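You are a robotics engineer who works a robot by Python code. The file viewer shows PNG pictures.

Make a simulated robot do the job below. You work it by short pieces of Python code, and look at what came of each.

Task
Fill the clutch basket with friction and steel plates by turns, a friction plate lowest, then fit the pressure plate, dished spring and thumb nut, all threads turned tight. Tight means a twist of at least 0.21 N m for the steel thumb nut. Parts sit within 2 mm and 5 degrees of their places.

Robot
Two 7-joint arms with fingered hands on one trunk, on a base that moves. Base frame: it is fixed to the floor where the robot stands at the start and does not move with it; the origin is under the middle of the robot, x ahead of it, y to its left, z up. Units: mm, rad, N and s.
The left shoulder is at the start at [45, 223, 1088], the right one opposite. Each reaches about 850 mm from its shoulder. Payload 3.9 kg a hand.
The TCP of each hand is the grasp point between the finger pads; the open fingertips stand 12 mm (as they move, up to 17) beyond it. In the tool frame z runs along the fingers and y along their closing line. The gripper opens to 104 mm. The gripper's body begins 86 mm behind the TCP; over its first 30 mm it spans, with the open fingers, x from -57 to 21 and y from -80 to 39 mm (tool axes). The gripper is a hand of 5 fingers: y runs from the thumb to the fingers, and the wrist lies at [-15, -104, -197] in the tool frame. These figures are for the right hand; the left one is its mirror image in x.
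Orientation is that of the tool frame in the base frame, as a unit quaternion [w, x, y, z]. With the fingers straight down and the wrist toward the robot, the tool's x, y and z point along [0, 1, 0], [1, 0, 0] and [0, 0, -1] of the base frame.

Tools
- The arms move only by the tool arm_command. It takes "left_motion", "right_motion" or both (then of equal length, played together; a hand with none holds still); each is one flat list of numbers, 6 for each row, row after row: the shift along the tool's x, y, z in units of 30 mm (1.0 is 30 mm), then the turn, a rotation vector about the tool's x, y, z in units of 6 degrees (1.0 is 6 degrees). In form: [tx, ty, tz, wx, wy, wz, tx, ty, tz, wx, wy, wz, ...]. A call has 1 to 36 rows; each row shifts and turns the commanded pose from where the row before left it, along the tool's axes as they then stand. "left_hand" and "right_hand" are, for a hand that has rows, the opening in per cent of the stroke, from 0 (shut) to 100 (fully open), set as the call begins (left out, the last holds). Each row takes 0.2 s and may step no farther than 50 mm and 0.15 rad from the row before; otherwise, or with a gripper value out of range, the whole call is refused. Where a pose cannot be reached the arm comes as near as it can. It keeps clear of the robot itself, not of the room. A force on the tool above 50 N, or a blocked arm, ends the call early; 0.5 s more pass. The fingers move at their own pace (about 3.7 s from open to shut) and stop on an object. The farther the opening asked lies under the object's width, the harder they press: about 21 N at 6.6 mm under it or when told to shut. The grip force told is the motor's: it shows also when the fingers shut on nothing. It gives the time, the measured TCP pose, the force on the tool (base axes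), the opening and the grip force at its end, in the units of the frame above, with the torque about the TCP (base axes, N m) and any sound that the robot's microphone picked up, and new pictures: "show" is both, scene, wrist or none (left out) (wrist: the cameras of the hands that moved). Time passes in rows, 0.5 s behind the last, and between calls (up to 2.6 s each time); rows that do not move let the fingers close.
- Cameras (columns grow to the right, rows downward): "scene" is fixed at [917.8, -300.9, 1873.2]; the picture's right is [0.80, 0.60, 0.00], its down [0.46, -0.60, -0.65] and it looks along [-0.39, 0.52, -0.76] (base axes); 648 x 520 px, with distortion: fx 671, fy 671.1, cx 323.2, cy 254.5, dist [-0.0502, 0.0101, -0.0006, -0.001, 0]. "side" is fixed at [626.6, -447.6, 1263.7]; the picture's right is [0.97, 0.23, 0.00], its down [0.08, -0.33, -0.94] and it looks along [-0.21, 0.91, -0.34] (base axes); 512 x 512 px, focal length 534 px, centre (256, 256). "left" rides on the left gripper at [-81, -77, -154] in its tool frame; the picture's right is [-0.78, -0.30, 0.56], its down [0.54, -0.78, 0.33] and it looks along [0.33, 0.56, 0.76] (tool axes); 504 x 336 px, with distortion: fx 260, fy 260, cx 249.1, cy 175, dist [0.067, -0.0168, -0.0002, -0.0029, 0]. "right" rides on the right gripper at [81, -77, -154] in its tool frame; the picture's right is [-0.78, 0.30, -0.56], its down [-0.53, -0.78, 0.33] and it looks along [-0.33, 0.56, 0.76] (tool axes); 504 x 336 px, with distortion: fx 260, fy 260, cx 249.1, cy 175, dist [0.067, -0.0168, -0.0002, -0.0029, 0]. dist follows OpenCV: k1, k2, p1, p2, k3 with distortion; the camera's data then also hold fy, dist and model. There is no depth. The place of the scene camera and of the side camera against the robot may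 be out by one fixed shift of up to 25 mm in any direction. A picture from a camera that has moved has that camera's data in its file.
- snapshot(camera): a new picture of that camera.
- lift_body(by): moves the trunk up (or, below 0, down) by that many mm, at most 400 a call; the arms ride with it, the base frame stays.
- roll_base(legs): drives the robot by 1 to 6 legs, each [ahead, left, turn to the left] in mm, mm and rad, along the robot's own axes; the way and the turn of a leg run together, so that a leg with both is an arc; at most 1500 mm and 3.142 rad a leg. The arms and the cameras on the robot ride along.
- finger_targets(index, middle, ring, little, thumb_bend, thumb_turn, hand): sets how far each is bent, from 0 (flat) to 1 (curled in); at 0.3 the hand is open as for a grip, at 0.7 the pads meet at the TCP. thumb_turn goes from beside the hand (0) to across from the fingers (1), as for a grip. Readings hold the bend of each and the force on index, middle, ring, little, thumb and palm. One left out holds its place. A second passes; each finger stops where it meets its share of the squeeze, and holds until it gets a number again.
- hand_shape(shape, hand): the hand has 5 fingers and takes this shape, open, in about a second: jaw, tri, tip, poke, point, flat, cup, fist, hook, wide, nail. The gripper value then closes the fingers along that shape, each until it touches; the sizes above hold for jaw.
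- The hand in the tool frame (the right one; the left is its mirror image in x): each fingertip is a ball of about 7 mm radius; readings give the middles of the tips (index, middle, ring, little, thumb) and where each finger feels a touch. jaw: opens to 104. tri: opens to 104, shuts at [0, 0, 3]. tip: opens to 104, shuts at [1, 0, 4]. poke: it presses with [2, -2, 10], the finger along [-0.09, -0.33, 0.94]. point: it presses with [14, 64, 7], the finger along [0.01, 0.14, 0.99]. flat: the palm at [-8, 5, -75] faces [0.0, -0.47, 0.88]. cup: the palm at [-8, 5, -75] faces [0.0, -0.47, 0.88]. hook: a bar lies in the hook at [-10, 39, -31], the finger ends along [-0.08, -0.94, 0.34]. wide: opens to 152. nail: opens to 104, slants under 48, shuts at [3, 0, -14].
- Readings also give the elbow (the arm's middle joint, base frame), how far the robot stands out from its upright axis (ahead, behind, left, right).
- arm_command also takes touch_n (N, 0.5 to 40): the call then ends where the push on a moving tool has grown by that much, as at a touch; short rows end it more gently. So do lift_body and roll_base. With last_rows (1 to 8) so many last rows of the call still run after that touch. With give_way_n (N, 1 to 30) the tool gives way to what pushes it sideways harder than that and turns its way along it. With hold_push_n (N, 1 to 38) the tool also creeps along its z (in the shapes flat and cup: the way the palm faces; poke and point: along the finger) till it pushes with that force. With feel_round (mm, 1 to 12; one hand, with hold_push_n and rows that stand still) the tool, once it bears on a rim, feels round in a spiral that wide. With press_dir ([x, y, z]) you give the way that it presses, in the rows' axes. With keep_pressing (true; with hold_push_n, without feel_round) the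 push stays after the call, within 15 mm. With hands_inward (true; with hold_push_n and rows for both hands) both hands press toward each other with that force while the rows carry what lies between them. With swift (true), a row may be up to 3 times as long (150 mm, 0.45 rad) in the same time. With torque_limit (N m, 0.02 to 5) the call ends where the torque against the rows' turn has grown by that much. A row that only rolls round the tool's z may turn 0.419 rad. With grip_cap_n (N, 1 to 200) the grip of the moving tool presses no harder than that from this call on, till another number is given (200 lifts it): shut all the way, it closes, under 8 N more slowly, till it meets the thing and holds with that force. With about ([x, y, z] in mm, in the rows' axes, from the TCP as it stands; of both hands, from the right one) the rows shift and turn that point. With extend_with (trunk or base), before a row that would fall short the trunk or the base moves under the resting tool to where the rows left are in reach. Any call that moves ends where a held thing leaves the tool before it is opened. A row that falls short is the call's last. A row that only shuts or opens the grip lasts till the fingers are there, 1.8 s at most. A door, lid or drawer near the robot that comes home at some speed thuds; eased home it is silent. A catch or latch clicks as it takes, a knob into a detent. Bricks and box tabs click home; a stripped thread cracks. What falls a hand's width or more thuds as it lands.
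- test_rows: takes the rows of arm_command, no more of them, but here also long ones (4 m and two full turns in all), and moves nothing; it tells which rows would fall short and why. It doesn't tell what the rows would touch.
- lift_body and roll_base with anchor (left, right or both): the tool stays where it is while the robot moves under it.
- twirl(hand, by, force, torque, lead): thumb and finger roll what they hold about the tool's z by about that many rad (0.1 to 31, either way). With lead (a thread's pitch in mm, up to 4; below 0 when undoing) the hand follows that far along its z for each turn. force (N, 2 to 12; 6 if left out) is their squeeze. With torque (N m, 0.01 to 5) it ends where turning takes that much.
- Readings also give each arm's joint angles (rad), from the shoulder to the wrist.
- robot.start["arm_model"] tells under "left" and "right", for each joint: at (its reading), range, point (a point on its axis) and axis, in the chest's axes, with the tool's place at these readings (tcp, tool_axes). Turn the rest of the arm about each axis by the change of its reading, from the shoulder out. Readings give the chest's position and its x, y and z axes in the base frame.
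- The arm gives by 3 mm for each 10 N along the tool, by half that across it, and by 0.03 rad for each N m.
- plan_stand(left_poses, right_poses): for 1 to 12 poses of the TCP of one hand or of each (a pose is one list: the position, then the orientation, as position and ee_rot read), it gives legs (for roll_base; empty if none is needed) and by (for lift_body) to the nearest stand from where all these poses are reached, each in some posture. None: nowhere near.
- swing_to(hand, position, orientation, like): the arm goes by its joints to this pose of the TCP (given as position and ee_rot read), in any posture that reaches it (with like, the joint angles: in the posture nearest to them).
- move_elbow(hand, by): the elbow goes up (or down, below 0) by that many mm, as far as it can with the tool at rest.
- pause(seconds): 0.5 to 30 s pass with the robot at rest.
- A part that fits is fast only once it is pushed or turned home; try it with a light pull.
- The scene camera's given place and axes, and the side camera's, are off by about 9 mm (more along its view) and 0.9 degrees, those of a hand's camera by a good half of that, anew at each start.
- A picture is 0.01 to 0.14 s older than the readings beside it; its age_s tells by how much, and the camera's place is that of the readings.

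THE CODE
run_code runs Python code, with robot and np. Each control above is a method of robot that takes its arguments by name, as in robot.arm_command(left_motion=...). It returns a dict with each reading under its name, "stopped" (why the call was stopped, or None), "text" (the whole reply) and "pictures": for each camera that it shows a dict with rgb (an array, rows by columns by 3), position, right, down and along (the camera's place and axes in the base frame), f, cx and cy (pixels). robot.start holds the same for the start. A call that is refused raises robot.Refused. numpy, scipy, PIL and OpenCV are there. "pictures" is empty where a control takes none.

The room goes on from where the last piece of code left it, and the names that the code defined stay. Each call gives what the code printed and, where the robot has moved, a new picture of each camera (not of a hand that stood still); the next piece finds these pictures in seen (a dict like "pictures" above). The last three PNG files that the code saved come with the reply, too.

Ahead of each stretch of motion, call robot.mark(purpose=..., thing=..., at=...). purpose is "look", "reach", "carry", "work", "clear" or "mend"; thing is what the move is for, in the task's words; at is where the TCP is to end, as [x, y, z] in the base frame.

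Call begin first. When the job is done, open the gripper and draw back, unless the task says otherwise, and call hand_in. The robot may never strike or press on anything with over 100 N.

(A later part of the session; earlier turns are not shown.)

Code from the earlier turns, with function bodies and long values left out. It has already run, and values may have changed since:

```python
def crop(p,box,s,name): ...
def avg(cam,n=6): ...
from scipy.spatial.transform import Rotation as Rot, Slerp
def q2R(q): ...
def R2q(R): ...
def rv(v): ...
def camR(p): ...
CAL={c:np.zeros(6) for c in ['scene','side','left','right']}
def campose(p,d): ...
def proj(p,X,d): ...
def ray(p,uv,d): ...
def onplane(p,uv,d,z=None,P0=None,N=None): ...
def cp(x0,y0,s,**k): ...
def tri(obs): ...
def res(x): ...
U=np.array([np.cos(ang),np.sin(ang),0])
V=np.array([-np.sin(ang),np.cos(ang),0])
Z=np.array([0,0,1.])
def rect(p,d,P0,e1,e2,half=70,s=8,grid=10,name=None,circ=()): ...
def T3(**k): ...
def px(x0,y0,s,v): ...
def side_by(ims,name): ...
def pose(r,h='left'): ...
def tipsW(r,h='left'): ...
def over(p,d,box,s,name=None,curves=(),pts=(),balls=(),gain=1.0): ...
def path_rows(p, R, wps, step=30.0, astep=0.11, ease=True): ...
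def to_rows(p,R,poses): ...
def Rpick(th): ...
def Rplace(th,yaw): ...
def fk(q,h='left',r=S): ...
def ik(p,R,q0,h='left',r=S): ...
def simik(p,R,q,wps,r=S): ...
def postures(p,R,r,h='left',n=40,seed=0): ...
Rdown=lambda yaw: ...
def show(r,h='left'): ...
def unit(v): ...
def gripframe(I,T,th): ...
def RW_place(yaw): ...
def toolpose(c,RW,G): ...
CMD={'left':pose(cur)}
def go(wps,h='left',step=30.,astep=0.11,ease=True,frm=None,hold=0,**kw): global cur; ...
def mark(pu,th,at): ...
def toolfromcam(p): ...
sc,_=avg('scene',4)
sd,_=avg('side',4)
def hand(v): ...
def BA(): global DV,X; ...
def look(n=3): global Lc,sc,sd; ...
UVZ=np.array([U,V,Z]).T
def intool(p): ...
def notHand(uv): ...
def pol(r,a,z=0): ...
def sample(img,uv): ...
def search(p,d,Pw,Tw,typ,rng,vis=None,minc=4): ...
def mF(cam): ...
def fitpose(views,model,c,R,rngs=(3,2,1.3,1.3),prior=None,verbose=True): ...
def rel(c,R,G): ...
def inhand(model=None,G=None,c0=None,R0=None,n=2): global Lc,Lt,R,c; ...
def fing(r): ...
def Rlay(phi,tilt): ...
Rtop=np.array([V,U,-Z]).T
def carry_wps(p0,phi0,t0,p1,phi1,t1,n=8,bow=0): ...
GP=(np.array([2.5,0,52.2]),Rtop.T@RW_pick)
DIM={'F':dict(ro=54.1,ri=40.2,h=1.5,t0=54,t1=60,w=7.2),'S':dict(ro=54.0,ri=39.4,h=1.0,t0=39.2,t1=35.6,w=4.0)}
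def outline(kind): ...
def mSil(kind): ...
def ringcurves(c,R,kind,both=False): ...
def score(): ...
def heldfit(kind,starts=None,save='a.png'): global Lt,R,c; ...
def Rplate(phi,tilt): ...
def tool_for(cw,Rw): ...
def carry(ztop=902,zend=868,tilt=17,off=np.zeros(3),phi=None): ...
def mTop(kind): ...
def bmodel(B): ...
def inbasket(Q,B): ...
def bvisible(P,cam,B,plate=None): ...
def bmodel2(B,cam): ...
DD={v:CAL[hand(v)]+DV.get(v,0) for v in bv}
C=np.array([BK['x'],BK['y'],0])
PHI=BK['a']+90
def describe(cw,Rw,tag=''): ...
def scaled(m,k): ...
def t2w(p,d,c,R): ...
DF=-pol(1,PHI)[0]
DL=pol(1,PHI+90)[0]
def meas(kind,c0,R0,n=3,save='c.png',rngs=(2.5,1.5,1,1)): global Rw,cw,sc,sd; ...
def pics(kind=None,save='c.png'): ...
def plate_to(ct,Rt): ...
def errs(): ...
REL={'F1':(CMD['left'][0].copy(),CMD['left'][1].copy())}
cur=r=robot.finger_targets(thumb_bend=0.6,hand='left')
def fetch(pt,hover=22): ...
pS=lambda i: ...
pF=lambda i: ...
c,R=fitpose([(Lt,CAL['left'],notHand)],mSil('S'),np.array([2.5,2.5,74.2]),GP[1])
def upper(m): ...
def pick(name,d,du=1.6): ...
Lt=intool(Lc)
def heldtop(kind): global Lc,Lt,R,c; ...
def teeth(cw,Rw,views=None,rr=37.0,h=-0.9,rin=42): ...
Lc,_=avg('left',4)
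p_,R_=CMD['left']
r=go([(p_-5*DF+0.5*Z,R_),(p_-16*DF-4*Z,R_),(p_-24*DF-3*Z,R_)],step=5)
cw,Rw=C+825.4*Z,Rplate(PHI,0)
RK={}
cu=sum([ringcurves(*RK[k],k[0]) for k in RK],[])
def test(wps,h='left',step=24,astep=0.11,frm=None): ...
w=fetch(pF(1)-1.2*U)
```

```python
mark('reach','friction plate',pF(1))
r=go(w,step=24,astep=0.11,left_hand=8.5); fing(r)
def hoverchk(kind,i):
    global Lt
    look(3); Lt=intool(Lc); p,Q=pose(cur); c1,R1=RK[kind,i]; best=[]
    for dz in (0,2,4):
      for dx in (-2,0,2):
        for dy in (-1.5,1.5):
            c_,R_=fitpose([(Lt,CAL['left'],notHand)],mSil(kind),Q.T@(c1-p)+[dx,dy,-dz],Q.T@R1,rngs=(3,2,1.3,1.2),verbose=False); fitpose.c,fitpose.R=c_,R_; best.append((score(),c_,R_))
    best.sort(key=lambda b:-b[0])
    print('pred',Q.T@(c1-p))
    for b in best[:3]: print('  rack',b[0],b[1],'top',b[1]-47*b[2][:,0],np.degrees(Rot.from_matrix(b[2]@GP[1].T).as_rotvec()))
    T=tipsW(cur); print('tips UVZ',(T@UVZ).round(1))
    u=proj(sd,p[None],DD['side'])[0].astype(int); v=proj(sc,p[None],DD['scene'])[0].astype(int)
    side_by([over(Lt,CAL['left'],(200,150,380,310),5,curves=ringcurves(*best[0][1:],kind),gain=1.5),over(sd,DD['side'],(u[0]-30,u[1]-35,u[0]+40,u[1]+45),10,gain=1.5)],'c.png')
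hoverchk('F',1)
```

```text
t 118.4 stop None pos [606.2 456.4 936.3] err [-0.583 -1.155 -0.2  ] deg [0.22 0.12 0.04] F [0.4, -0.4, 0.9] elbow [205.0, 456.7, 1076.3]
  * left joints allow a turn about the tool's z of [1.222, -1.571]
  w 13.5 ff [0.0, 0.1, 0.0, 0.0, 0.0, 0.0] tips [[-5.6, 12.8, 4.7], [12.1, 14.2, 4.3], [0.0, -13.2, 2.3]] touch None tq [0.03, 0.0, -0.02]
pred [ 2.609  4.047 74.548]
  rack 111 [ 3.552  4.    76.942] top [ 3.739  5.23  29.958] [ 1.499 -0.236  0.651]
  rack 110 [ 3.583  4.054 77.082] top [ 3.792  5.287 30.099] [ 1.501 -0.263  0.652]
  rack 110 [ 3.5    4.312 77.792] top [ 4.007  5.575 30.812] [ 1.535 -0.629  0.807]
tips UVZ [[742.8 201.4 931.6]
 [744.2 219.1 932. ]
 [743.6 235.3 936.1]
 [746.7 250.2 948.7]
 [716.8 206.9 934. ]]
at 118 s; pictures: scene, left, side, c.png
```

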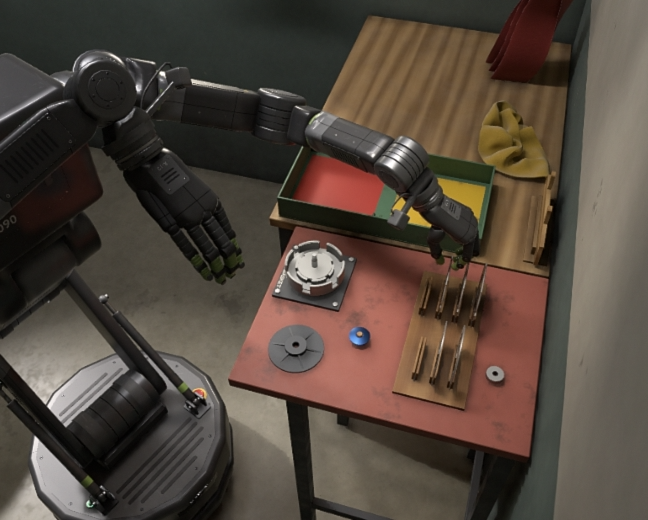

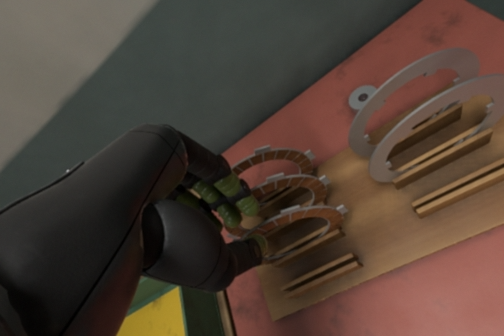

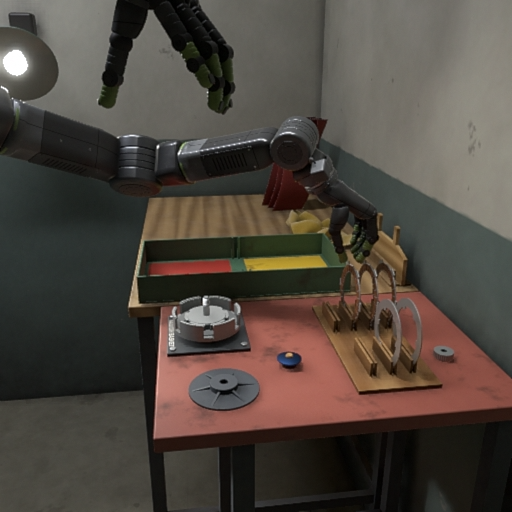

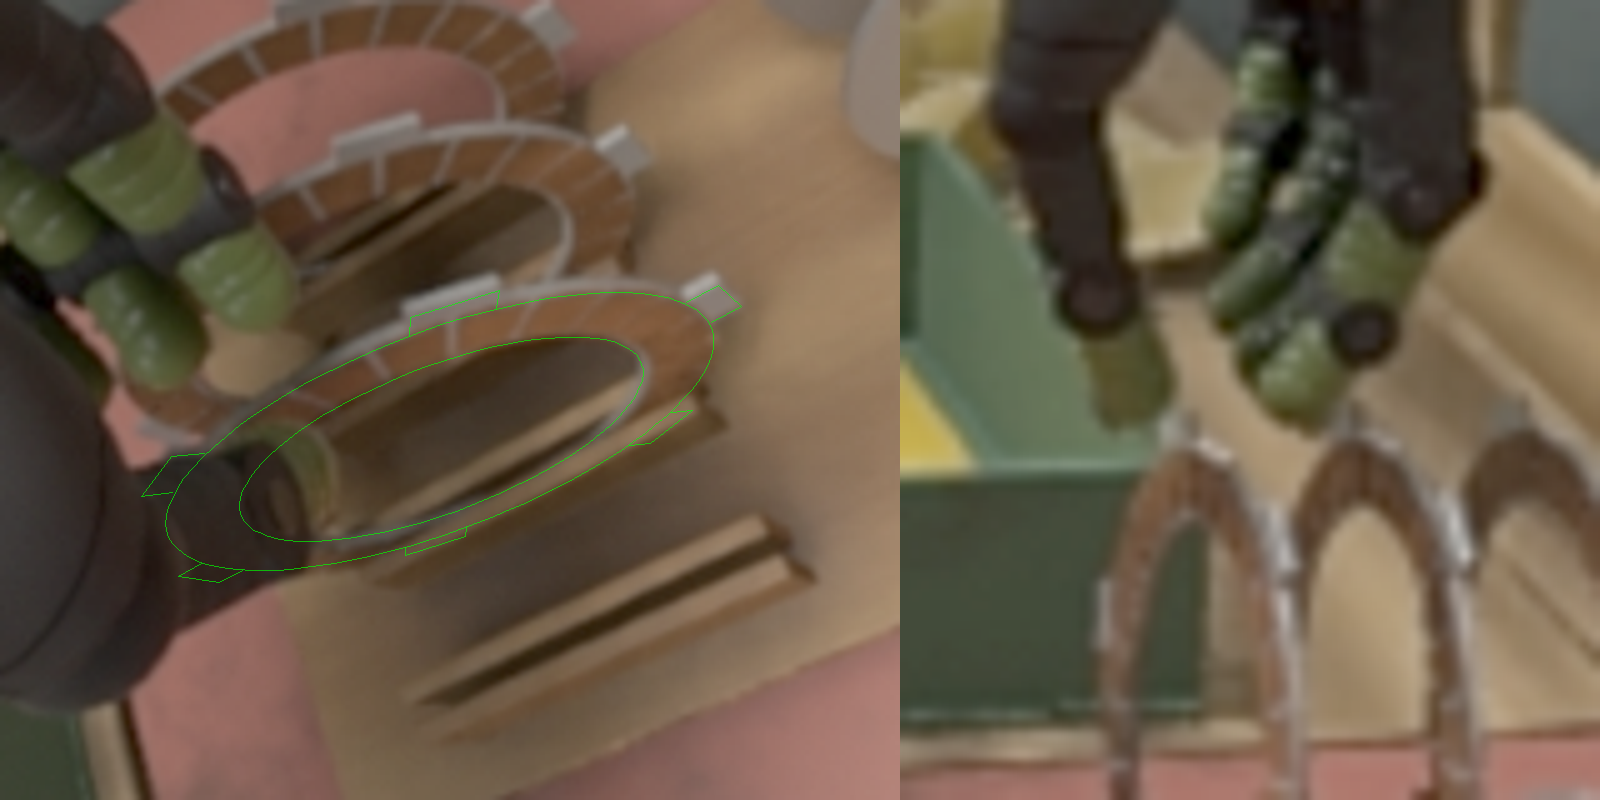

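```python
ok=pick('friction plate',-24*Z+0.8*V+0.6*U); print(ok)
look(3); heldfit('F')
```

```text
t 119.8 stop None pos [607.2 457.8 914.4] err [ 0.146 -0.718  1.9  ] deg [ 0.25 -0.04  0.04] F [0.1, -0.1, -0.5] elbow [203.4, 459.4, 1070.2]
  * left_touch [None, [10.9, 35.3, -1.3], None, None, None]
  * left joints allow a turn about the tool's z of [1.222, -1.396]
  w 13.5 ff [0.0, 0.6, 0.1, 0.1, 0.0, 0.0] tips [[-5.6, 12.8, 4.7], [11.0, 12.9, 3.8], [0.0, -13.2, 2.3]] touch [None, [10.9, 35.3, -1.3], None, None, None] tq [-0.01, 0.0, -0.01]
t 121.1 stop None pos [607.6 459.9 912.5] err [-0.946  0.805  0.   ] deg [ 0.22  0.12 -0.21] F [-0.25, -0.12, -0.08] elbow [203.2, 455.3, 1070.4]
  * left_touch [[-5.5, 1.1, 3.9], [11.9, 1.0, 3.0], [27.8, 0.6, 1.9], None, [-1.2, -1.9, 3.2]]
  * left joints allow a turn about the tool's z of [1.222, -1.396]
  w 0.0 ff [10.4, 4.3, 4.3, 0.1, 19.0, 0.0] tips [[-6.4, 5.6, 3.6], [10.9, 5.5, 3.1], [-0.9, -6.5, 2.5]] touch [[-5.5, 1.1, 3.9], [11.9, 1.0, 3.0], [27.8, 0.6, 1.9], None, [-1.2, -1.9, 3.2]] tq [0.02, -0.02, -0.09]
t 122.8 stop None pos [609.5 460.2 946.4] err [0.954 1.105 0.9  ] deg [ 0.25 -0.04 -0.05] F [0.1, 0.9, -0.1] elbow [209.3, 460.6, 1085.5]
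  * left_touch [[-11.8, 1.1, 4.2], [9.5, -0.1, 2.4], [26.9, 0.0, -0.3], None, [-3.4, -1.8, 3.1]]
  * left joints allow a turn about the tool's z of [1.222, -1.571]
  w 0.0 ff [16.0, 3.9, 3.6, 0.1, 23.7, 0.0] tips [[-12.4, 4.7, 4.7], [10.1, 4.7, 2.6], [-3.1, -6.7, 1.5]] touch [[-11.8, 1.1, 4.2], [9.5, -0.1, 2.4], [26.9, 0.0, -0.3], None, [-3.4, -1.8, 3.1]] tq [0.02, 0.01, 0.03]
True
  held 80 [ 4.003 -1.566 59.347] [  1.575   1.792 -11.066]
  held 77 [ 0.215 -7.793 47.693] [ 7.964  2.314 -6.447]
  held 69 [ 1.44  -9.463 51.137] [  7.162   2.68  -12.744]
at 123 s; pictures: scene, left, side, a.png
```

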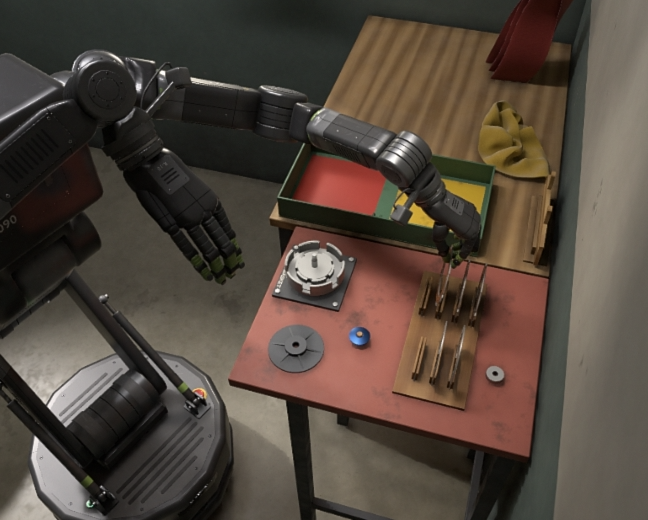

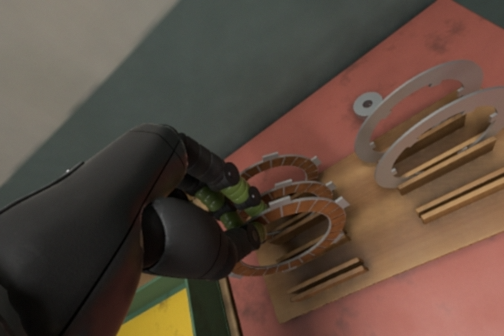

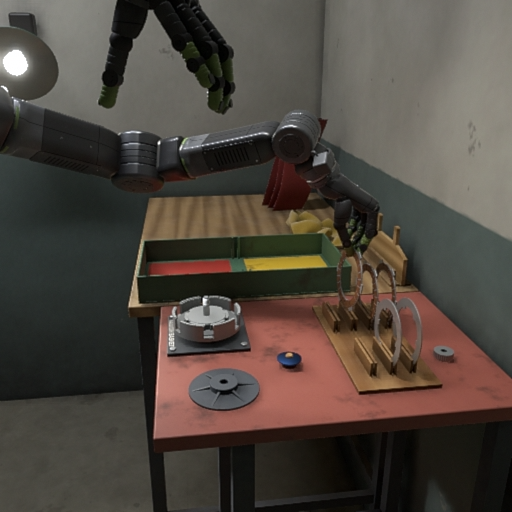

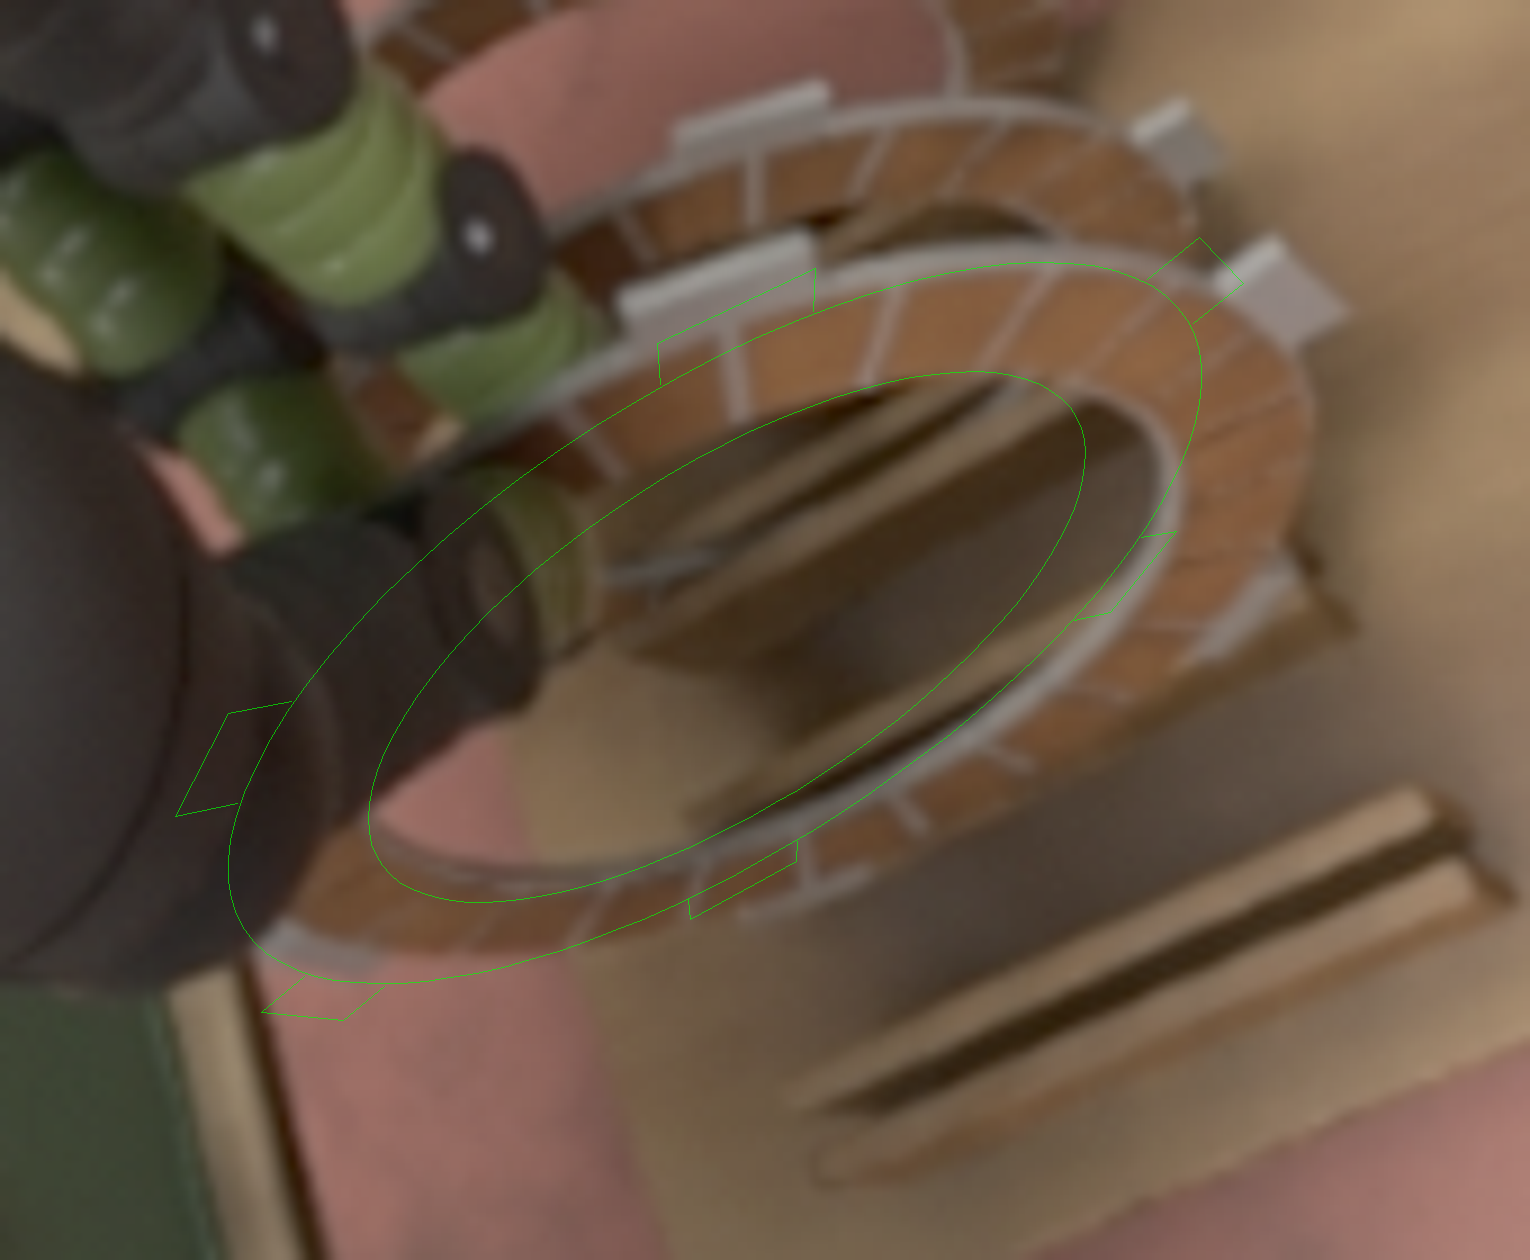

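```python
def starts_wide():
    st=[]
    for ax in (0,5,10):
        for az in (-8,-2):
            for x0 in (-2,2.5):
                for ay in (-3,2):
                    Q=rv(np.radians([ax,ay,az])); st.append((np.array([x0,-0.5,3.3])+Q@np.array([0,0,48.8]),Q@GP[1]))
    return st
heldfit('F',starts_wide()); _,rr_=avg('left',1); fing(rr_)
```

```text
held 163 [-2.949 -6.555 50.143] [ 7.259 -2.545 -4.493]
  held 163 [-2.941 -6.538 50.171] [ 7.258 -2.544 -4.496]
  held 152 [-2.881 -6.44  50.351] [ 7.203 -2.543 -4.488]
Traceback (most recent call last):
  File "code72", line 9, in <module>
    heldfit('F',starts_wide()); _,rr_=avg('left',1); fing(rr_)
                                                     ~~~~^^^^^
  File "code29", line 5, in fing
    def fing(r): print('  w',r['left_gripper_width'],'ff',r['left_finger forces'],'tips',[r['left_fingertips'][i] for i in (0,1,4)],'touch',r.get('left_touch'),'tq',r['left_ft_torque'])
                             ~^^^^^^^^^^^^^^^^^^^^^^
KeyError: 'left_gripper_width'
at 123 s; pictures: a.png
```

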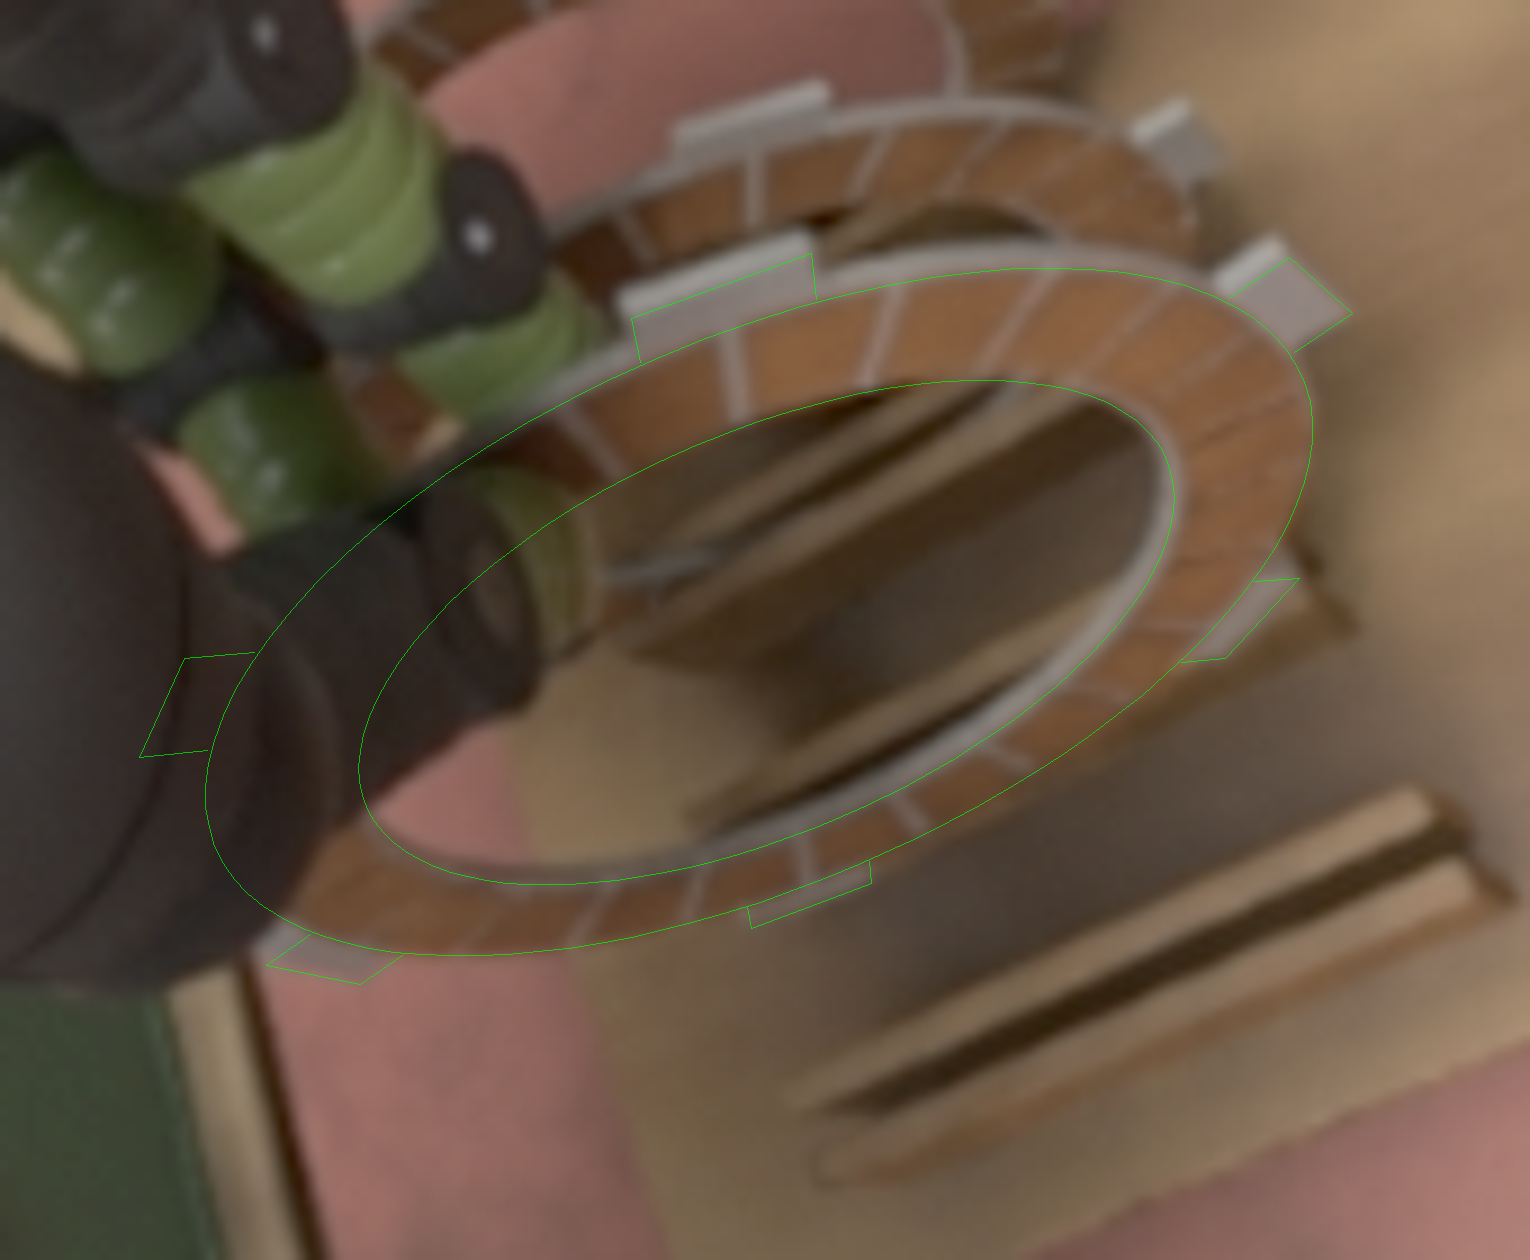

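```python
w=carry(ztop=906,zend=876,tilt=16,off=1.2*DL); mark('carry','friction plate',w[-1][0]-18*Z)
r=go(w,step=18,astep=0.09); fing(r)
heldtop('F'); c1,R1=t2w(Lc,DD['L4'],c,R); describe(c1,R1,'wrist'); meas('F',c1,R1,rngs=(3.5,2.5,1.5,1,1))
```

```text
t 127.6 stop None pos [370.1 411.8 889.7] err [-0.872 -1.05   0.017] deg [ 0.28  0.1  -0.46] F [0.0, 0.9, -1.1] elbow [78.1, 523.1, 1089.0]
  * left_touch [[-4.6, 2.8, 4.1], [9.2, 0.5, 3.5], [25.9, -2.3, 0.2], None, [0.0, -1.1, 3.0]]
  * left joints allow a turn about the tool's z of [2.269, -0.873]
  w 0.0 ff [14.2, 3.5, 1.7, 0.0, 19.0, 0.0] tips [[-3.8, 7.0, 4.1], [10.1, 4.7, 2.6], [-0.2, -6.8, 2.4]] touch [[-4.6, 2.8, 4.1], [9.2, 0.5, 3.5], [25.9, -2.3, 0.2], None, [0.0, -1.1, 3.0]] tq [0.03, -0.01, 0.03]
  held [np.int64(79), np.int64(79), np.int64(79)] [-1.154 -6.568 47.346] [ 7.947  3.197 -6.209]
wrist far -1.95 lat 5.25 z 875.48 tilt 16.10 roll -1.66 yaw -5.87
  fixed 447 far -1.13 lat 7.87 z 871.99 tilt 17.80 roll -6.22 yaw -2.06
at 128 s; pictures: scene, left, side, a.png, c.png
```

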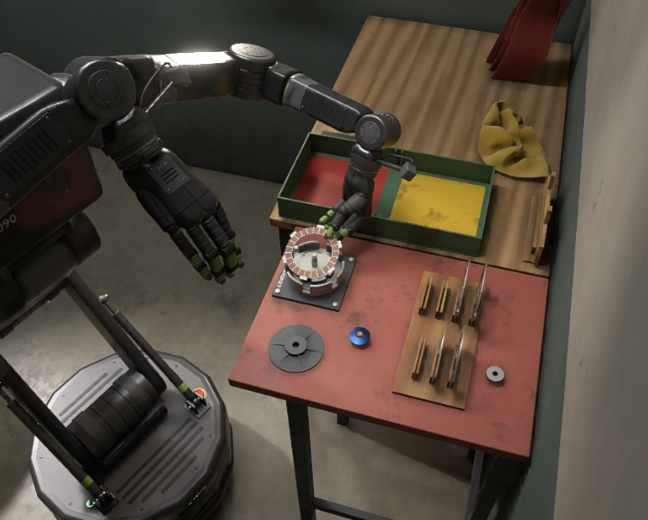

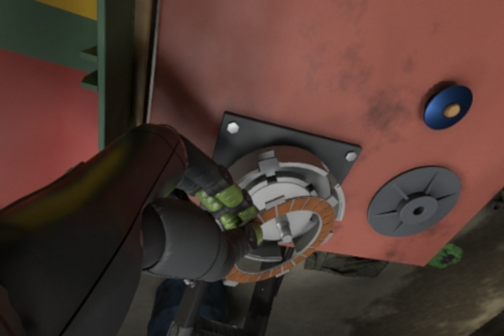

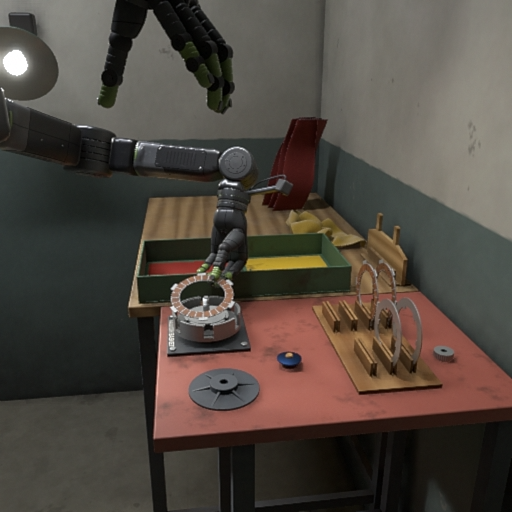

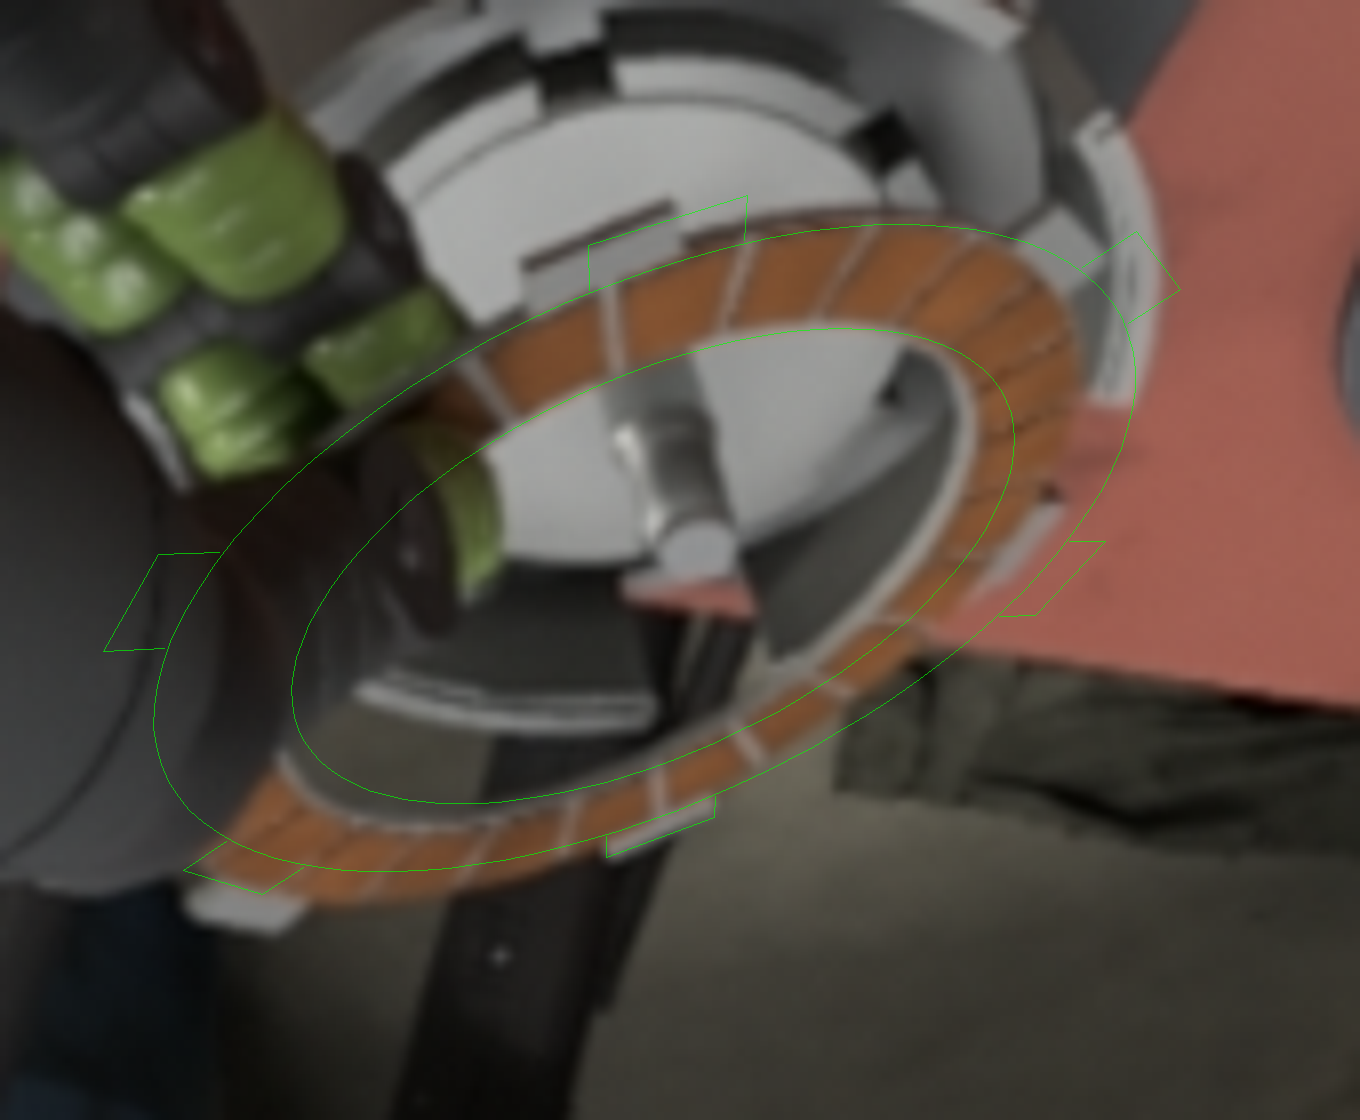

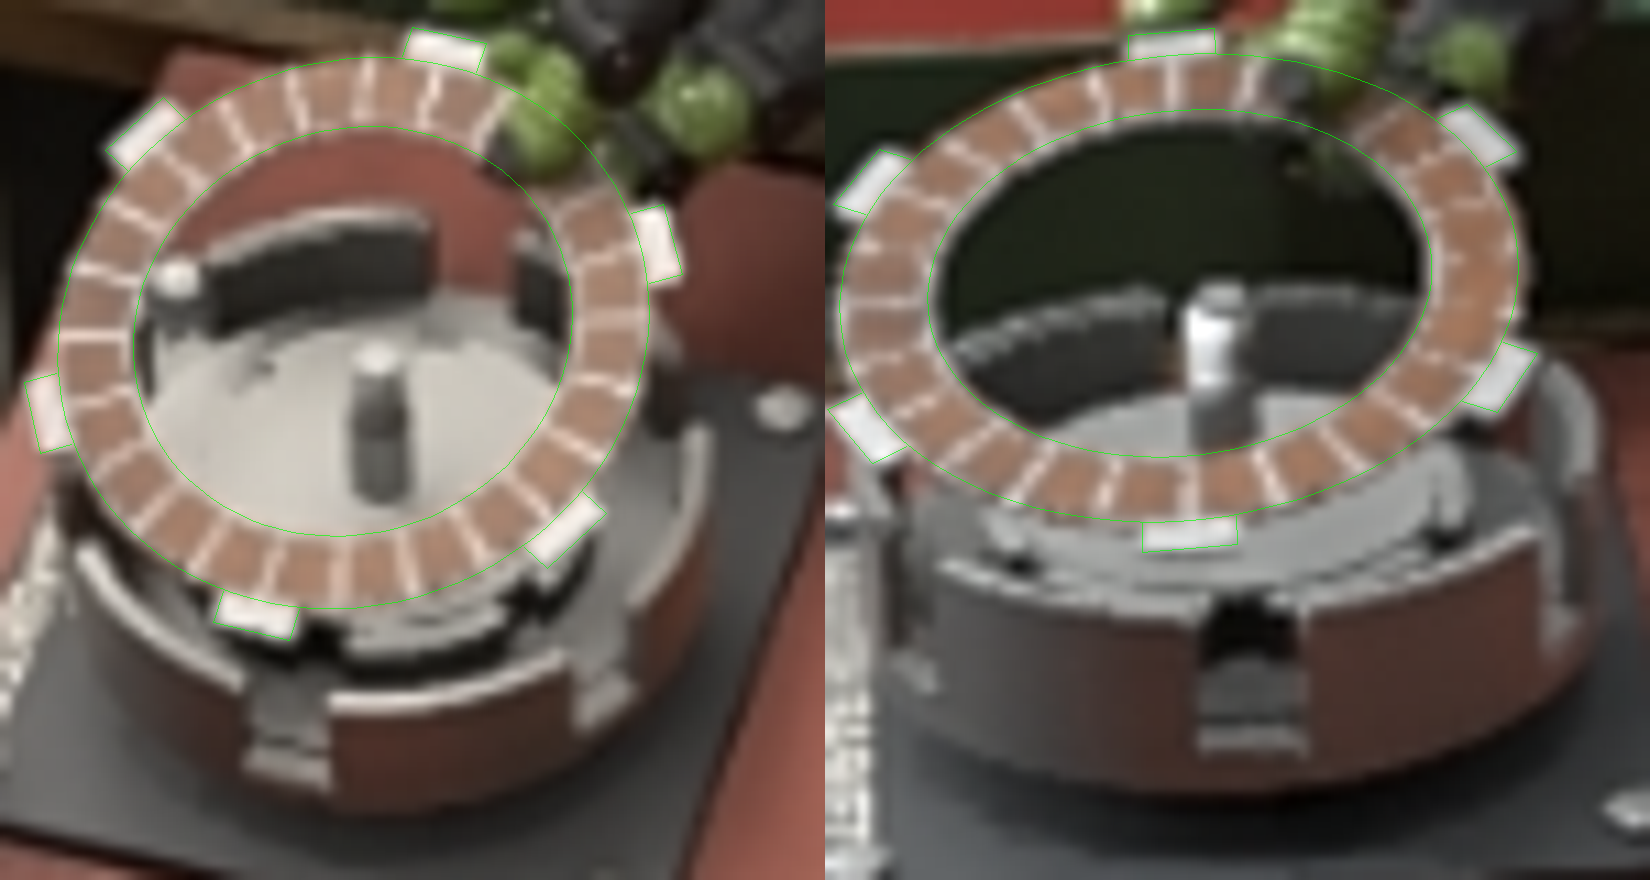

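```python
ct=C+2*DF+866*Z; w1=plate_to(ct,Rplate(PHI,17.5))
r=go([w1],step=4,astep=0.035); fing(r)
meas('F',ct,Rplate(PHI,17.5))
```

```text
t 129.5 stop None pos [375.1 408.8 886. ] err [-0.248 -0.357  1.946] deg [ 0.32 -0.21 -0.21] F [-0.1, -0.9, 0.2] elbow [54.1, 530.2, 1096.8]
  * left_touch [[-4.8, 2.3, 4.1], [10.4, -0.1, 3.6], [25.8, -1.7, 0.3], None, [0.9, -1.5, 3.2]]
  * left joints allow a turn about the tool's z of [2.269, -1.047]
  w 0.0 ff [13.8, 4.1, 1.0, 0.0, 18.5, 0.0] tips [[-5.1, 6.2, 4.2], [10.1, 4.7, 2.6], [0.1, -6.7, 1.6]] touch [[-4.8, 2.3, 4.1], [10.4, -0.1, 3.6], [25.8, -1.7, 0.3], None, [0.9, -1.5, 3.2]] tq [0.01, -0.06, -0.01]
  fixed 467 far 1.57 lat -1.67 z 866.61 tilt 17.47 roll 2.31 yaw 0.59
at 129 s; pictures: scene, left, side, c.png
```

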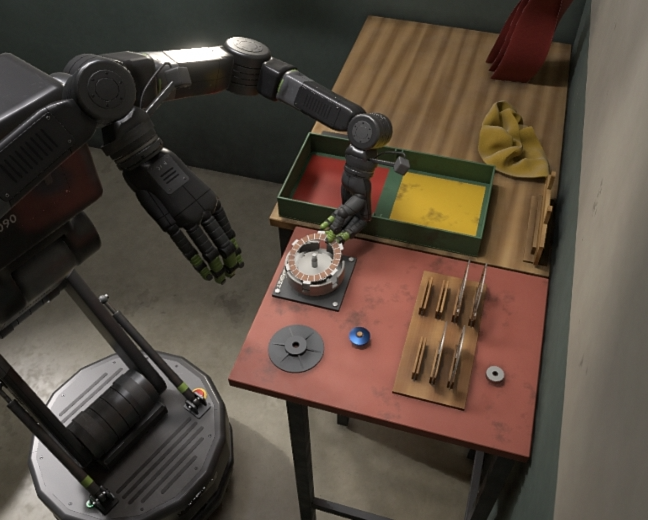

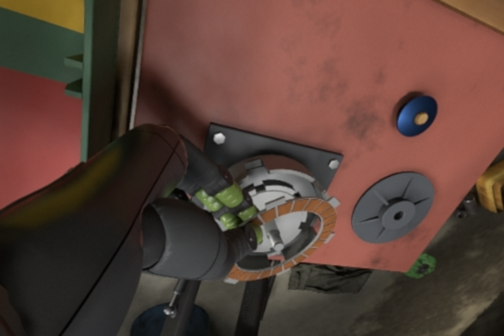

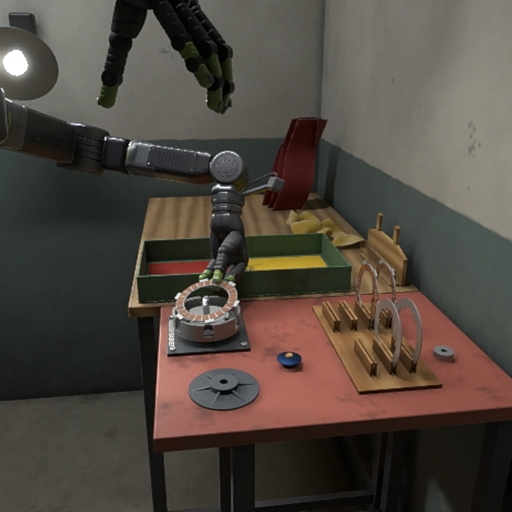

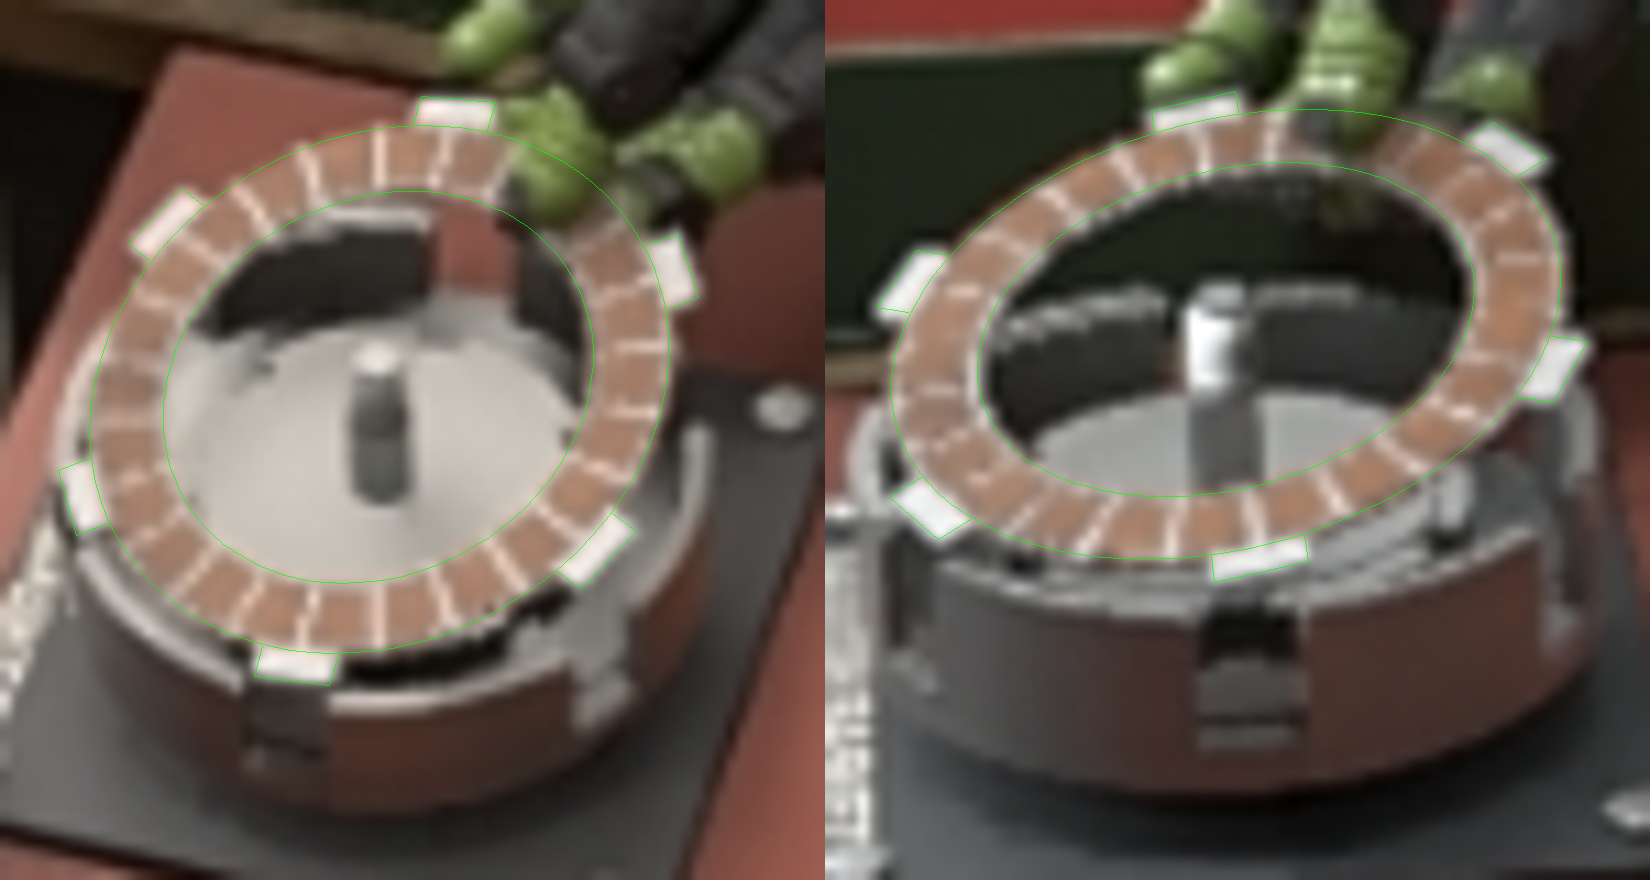

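```python
ct=C+2.2*DF+857*Z; w1=plate_to(C+2.2*DF+864.5*Z,Rplate(PHI,18)); w2=plate_to(ct,Rplate(PHI,18))
r=go([w1,w2],step=3,astep=0.025,touch_n=3); fing(r)
meas('F',ct,Rplate(PHI,18))
```

```text
t 131.2 stop None pos [373.7 410.1 874.9] err [-0.79   1.615  0.105] deg [-0.02  0.05 -0.1 ] F [-0.1, 0.0, -0.8] elbow [66.3, 527.1, 1088.5]
  * left_touch [[-5.3, 1.9, 4.2], [10.2, 0.7, 3.0], [25.9, -2.0, 0.3], None, [-0.1, -0.7, 3.1]]
  * left joints allow a turn about the tool's z of [2.269, -1.047]
  w 0.0 ff [13.6, 3.6, 1.0, 0.1, 18.1, 0.0] tips [[-4.9, 5.8, 5.2], [10.1, 4.7, 2.6], [0.1, -6.7, 1.6]] touch [[-5.3, 1.9, 4.2], [10.2, 0.7, 3.0], [25.9, -2.0, 0.3], None, [-0.1, -0.7, 3.1]] tq [0.03, -0.03, 0.0]
  fixed 454 far 2.84 lat 0.46 z 856.49 tilt 18.08 roll 0.54 yaw 0.04
at 131 s; pictures: scene, left, side, c.png
```

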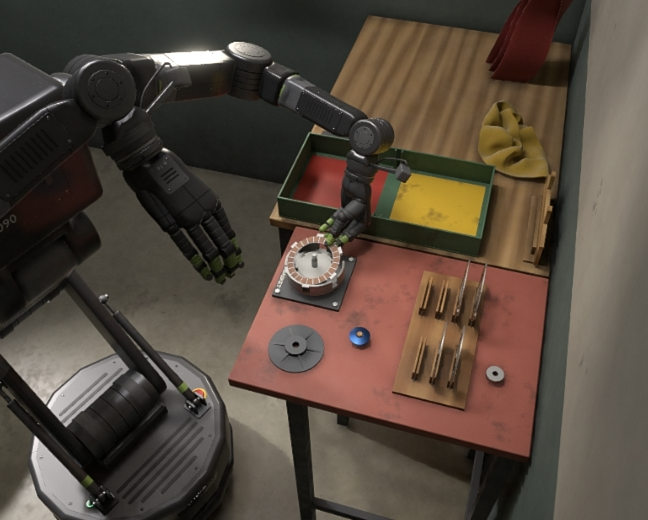

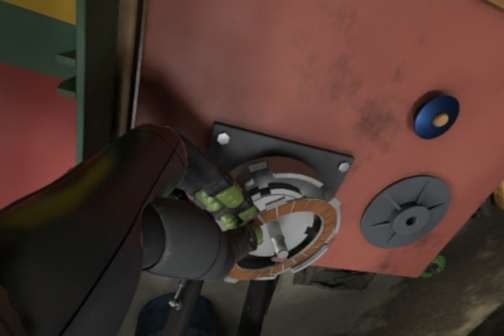

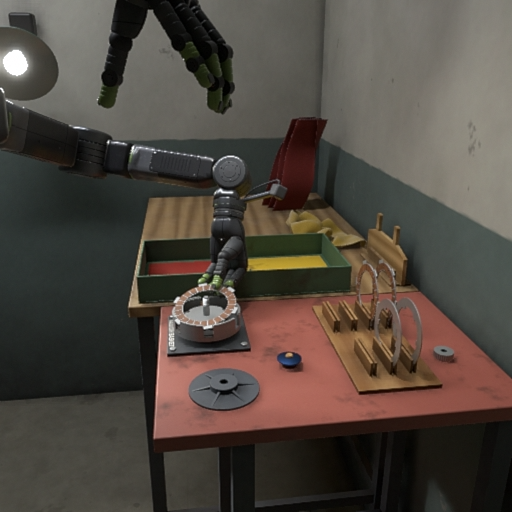

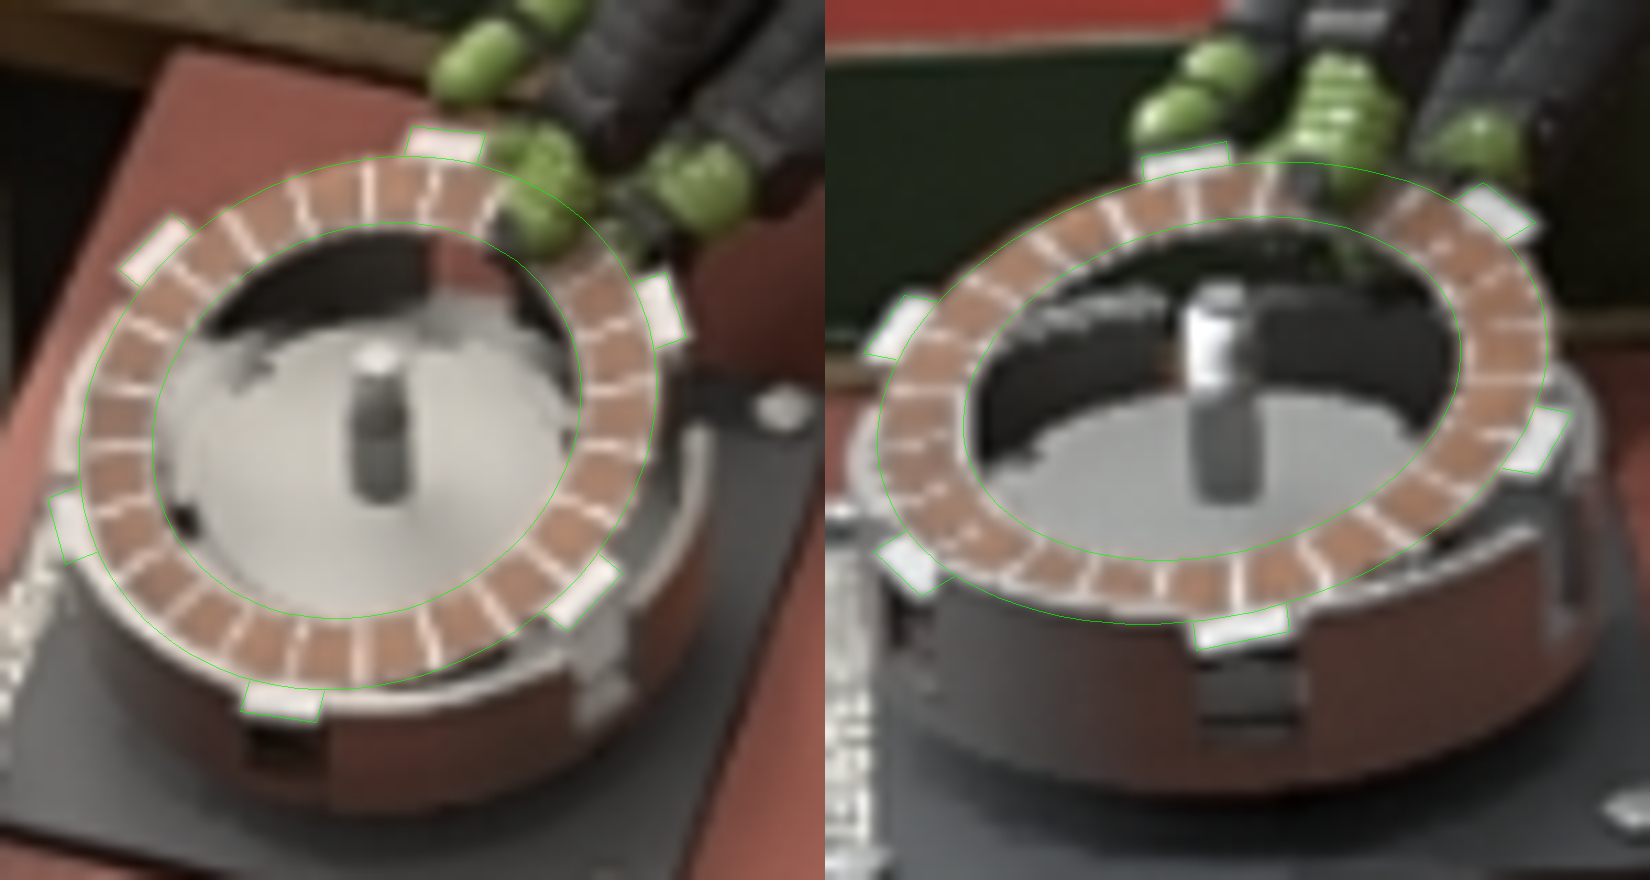

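```python
def release(tag,name,kind,zexp):
    global cw,Rw
    REL[tag]=CMD['left']; p_,R_=CMD['left']
    mark('clear',name,p_-24*DF-3*Z)
    r=robot.finger_targets(thumb_bend=0.6,hand='left'); fing(r)
    r=go([(p_-5*DF+0.5*Z,R_),(p_-16*DF-4*Z,R_),(p_-24*DF-3*Z,R_)],step=5); fing(r)
    look(3); cw,Rw=C+zexp*Z,Rplate(PHI,0); pics(kind); over(Lc,DD['L4'],(225,165,380,310),8,'a.png')
release('F2','friction plate','F',827.8)
```

```text
w 11.4 ff [0.1, 0.0, 0.0, 0.0, 0.1, 0.0] tips [[-4.9, 5.8, 5.2], [10.0, 6.1, 3.1], [0.1, -20.1, 3.7]] touch None tq [-0.02, 0.0, 0.01]
t 134.0 stop None pos [376.7 432.1 872.3] err [-1.504 -0.096  0.505] deg [-0.02  0.05 -0.1 ] F [0.2, -0.1, -0.2] elbow [72.2, 523.6, 1084.3]
  * left joints allow a turn about the tool's z of [2.094, -0.873]
  w 12.0 ff [0.0, 0.0, 0.0, 0.0, 0.0, 0.1] tips [[-4.9, 5.8, 5.2], [10.0, 6.1, 3.1], [1.6, -20.6, 1.6]] touch None tq [-0.02, -0.05, 0.0]
at 134 s; pictures: scene, left, side, c.png, a.png
```

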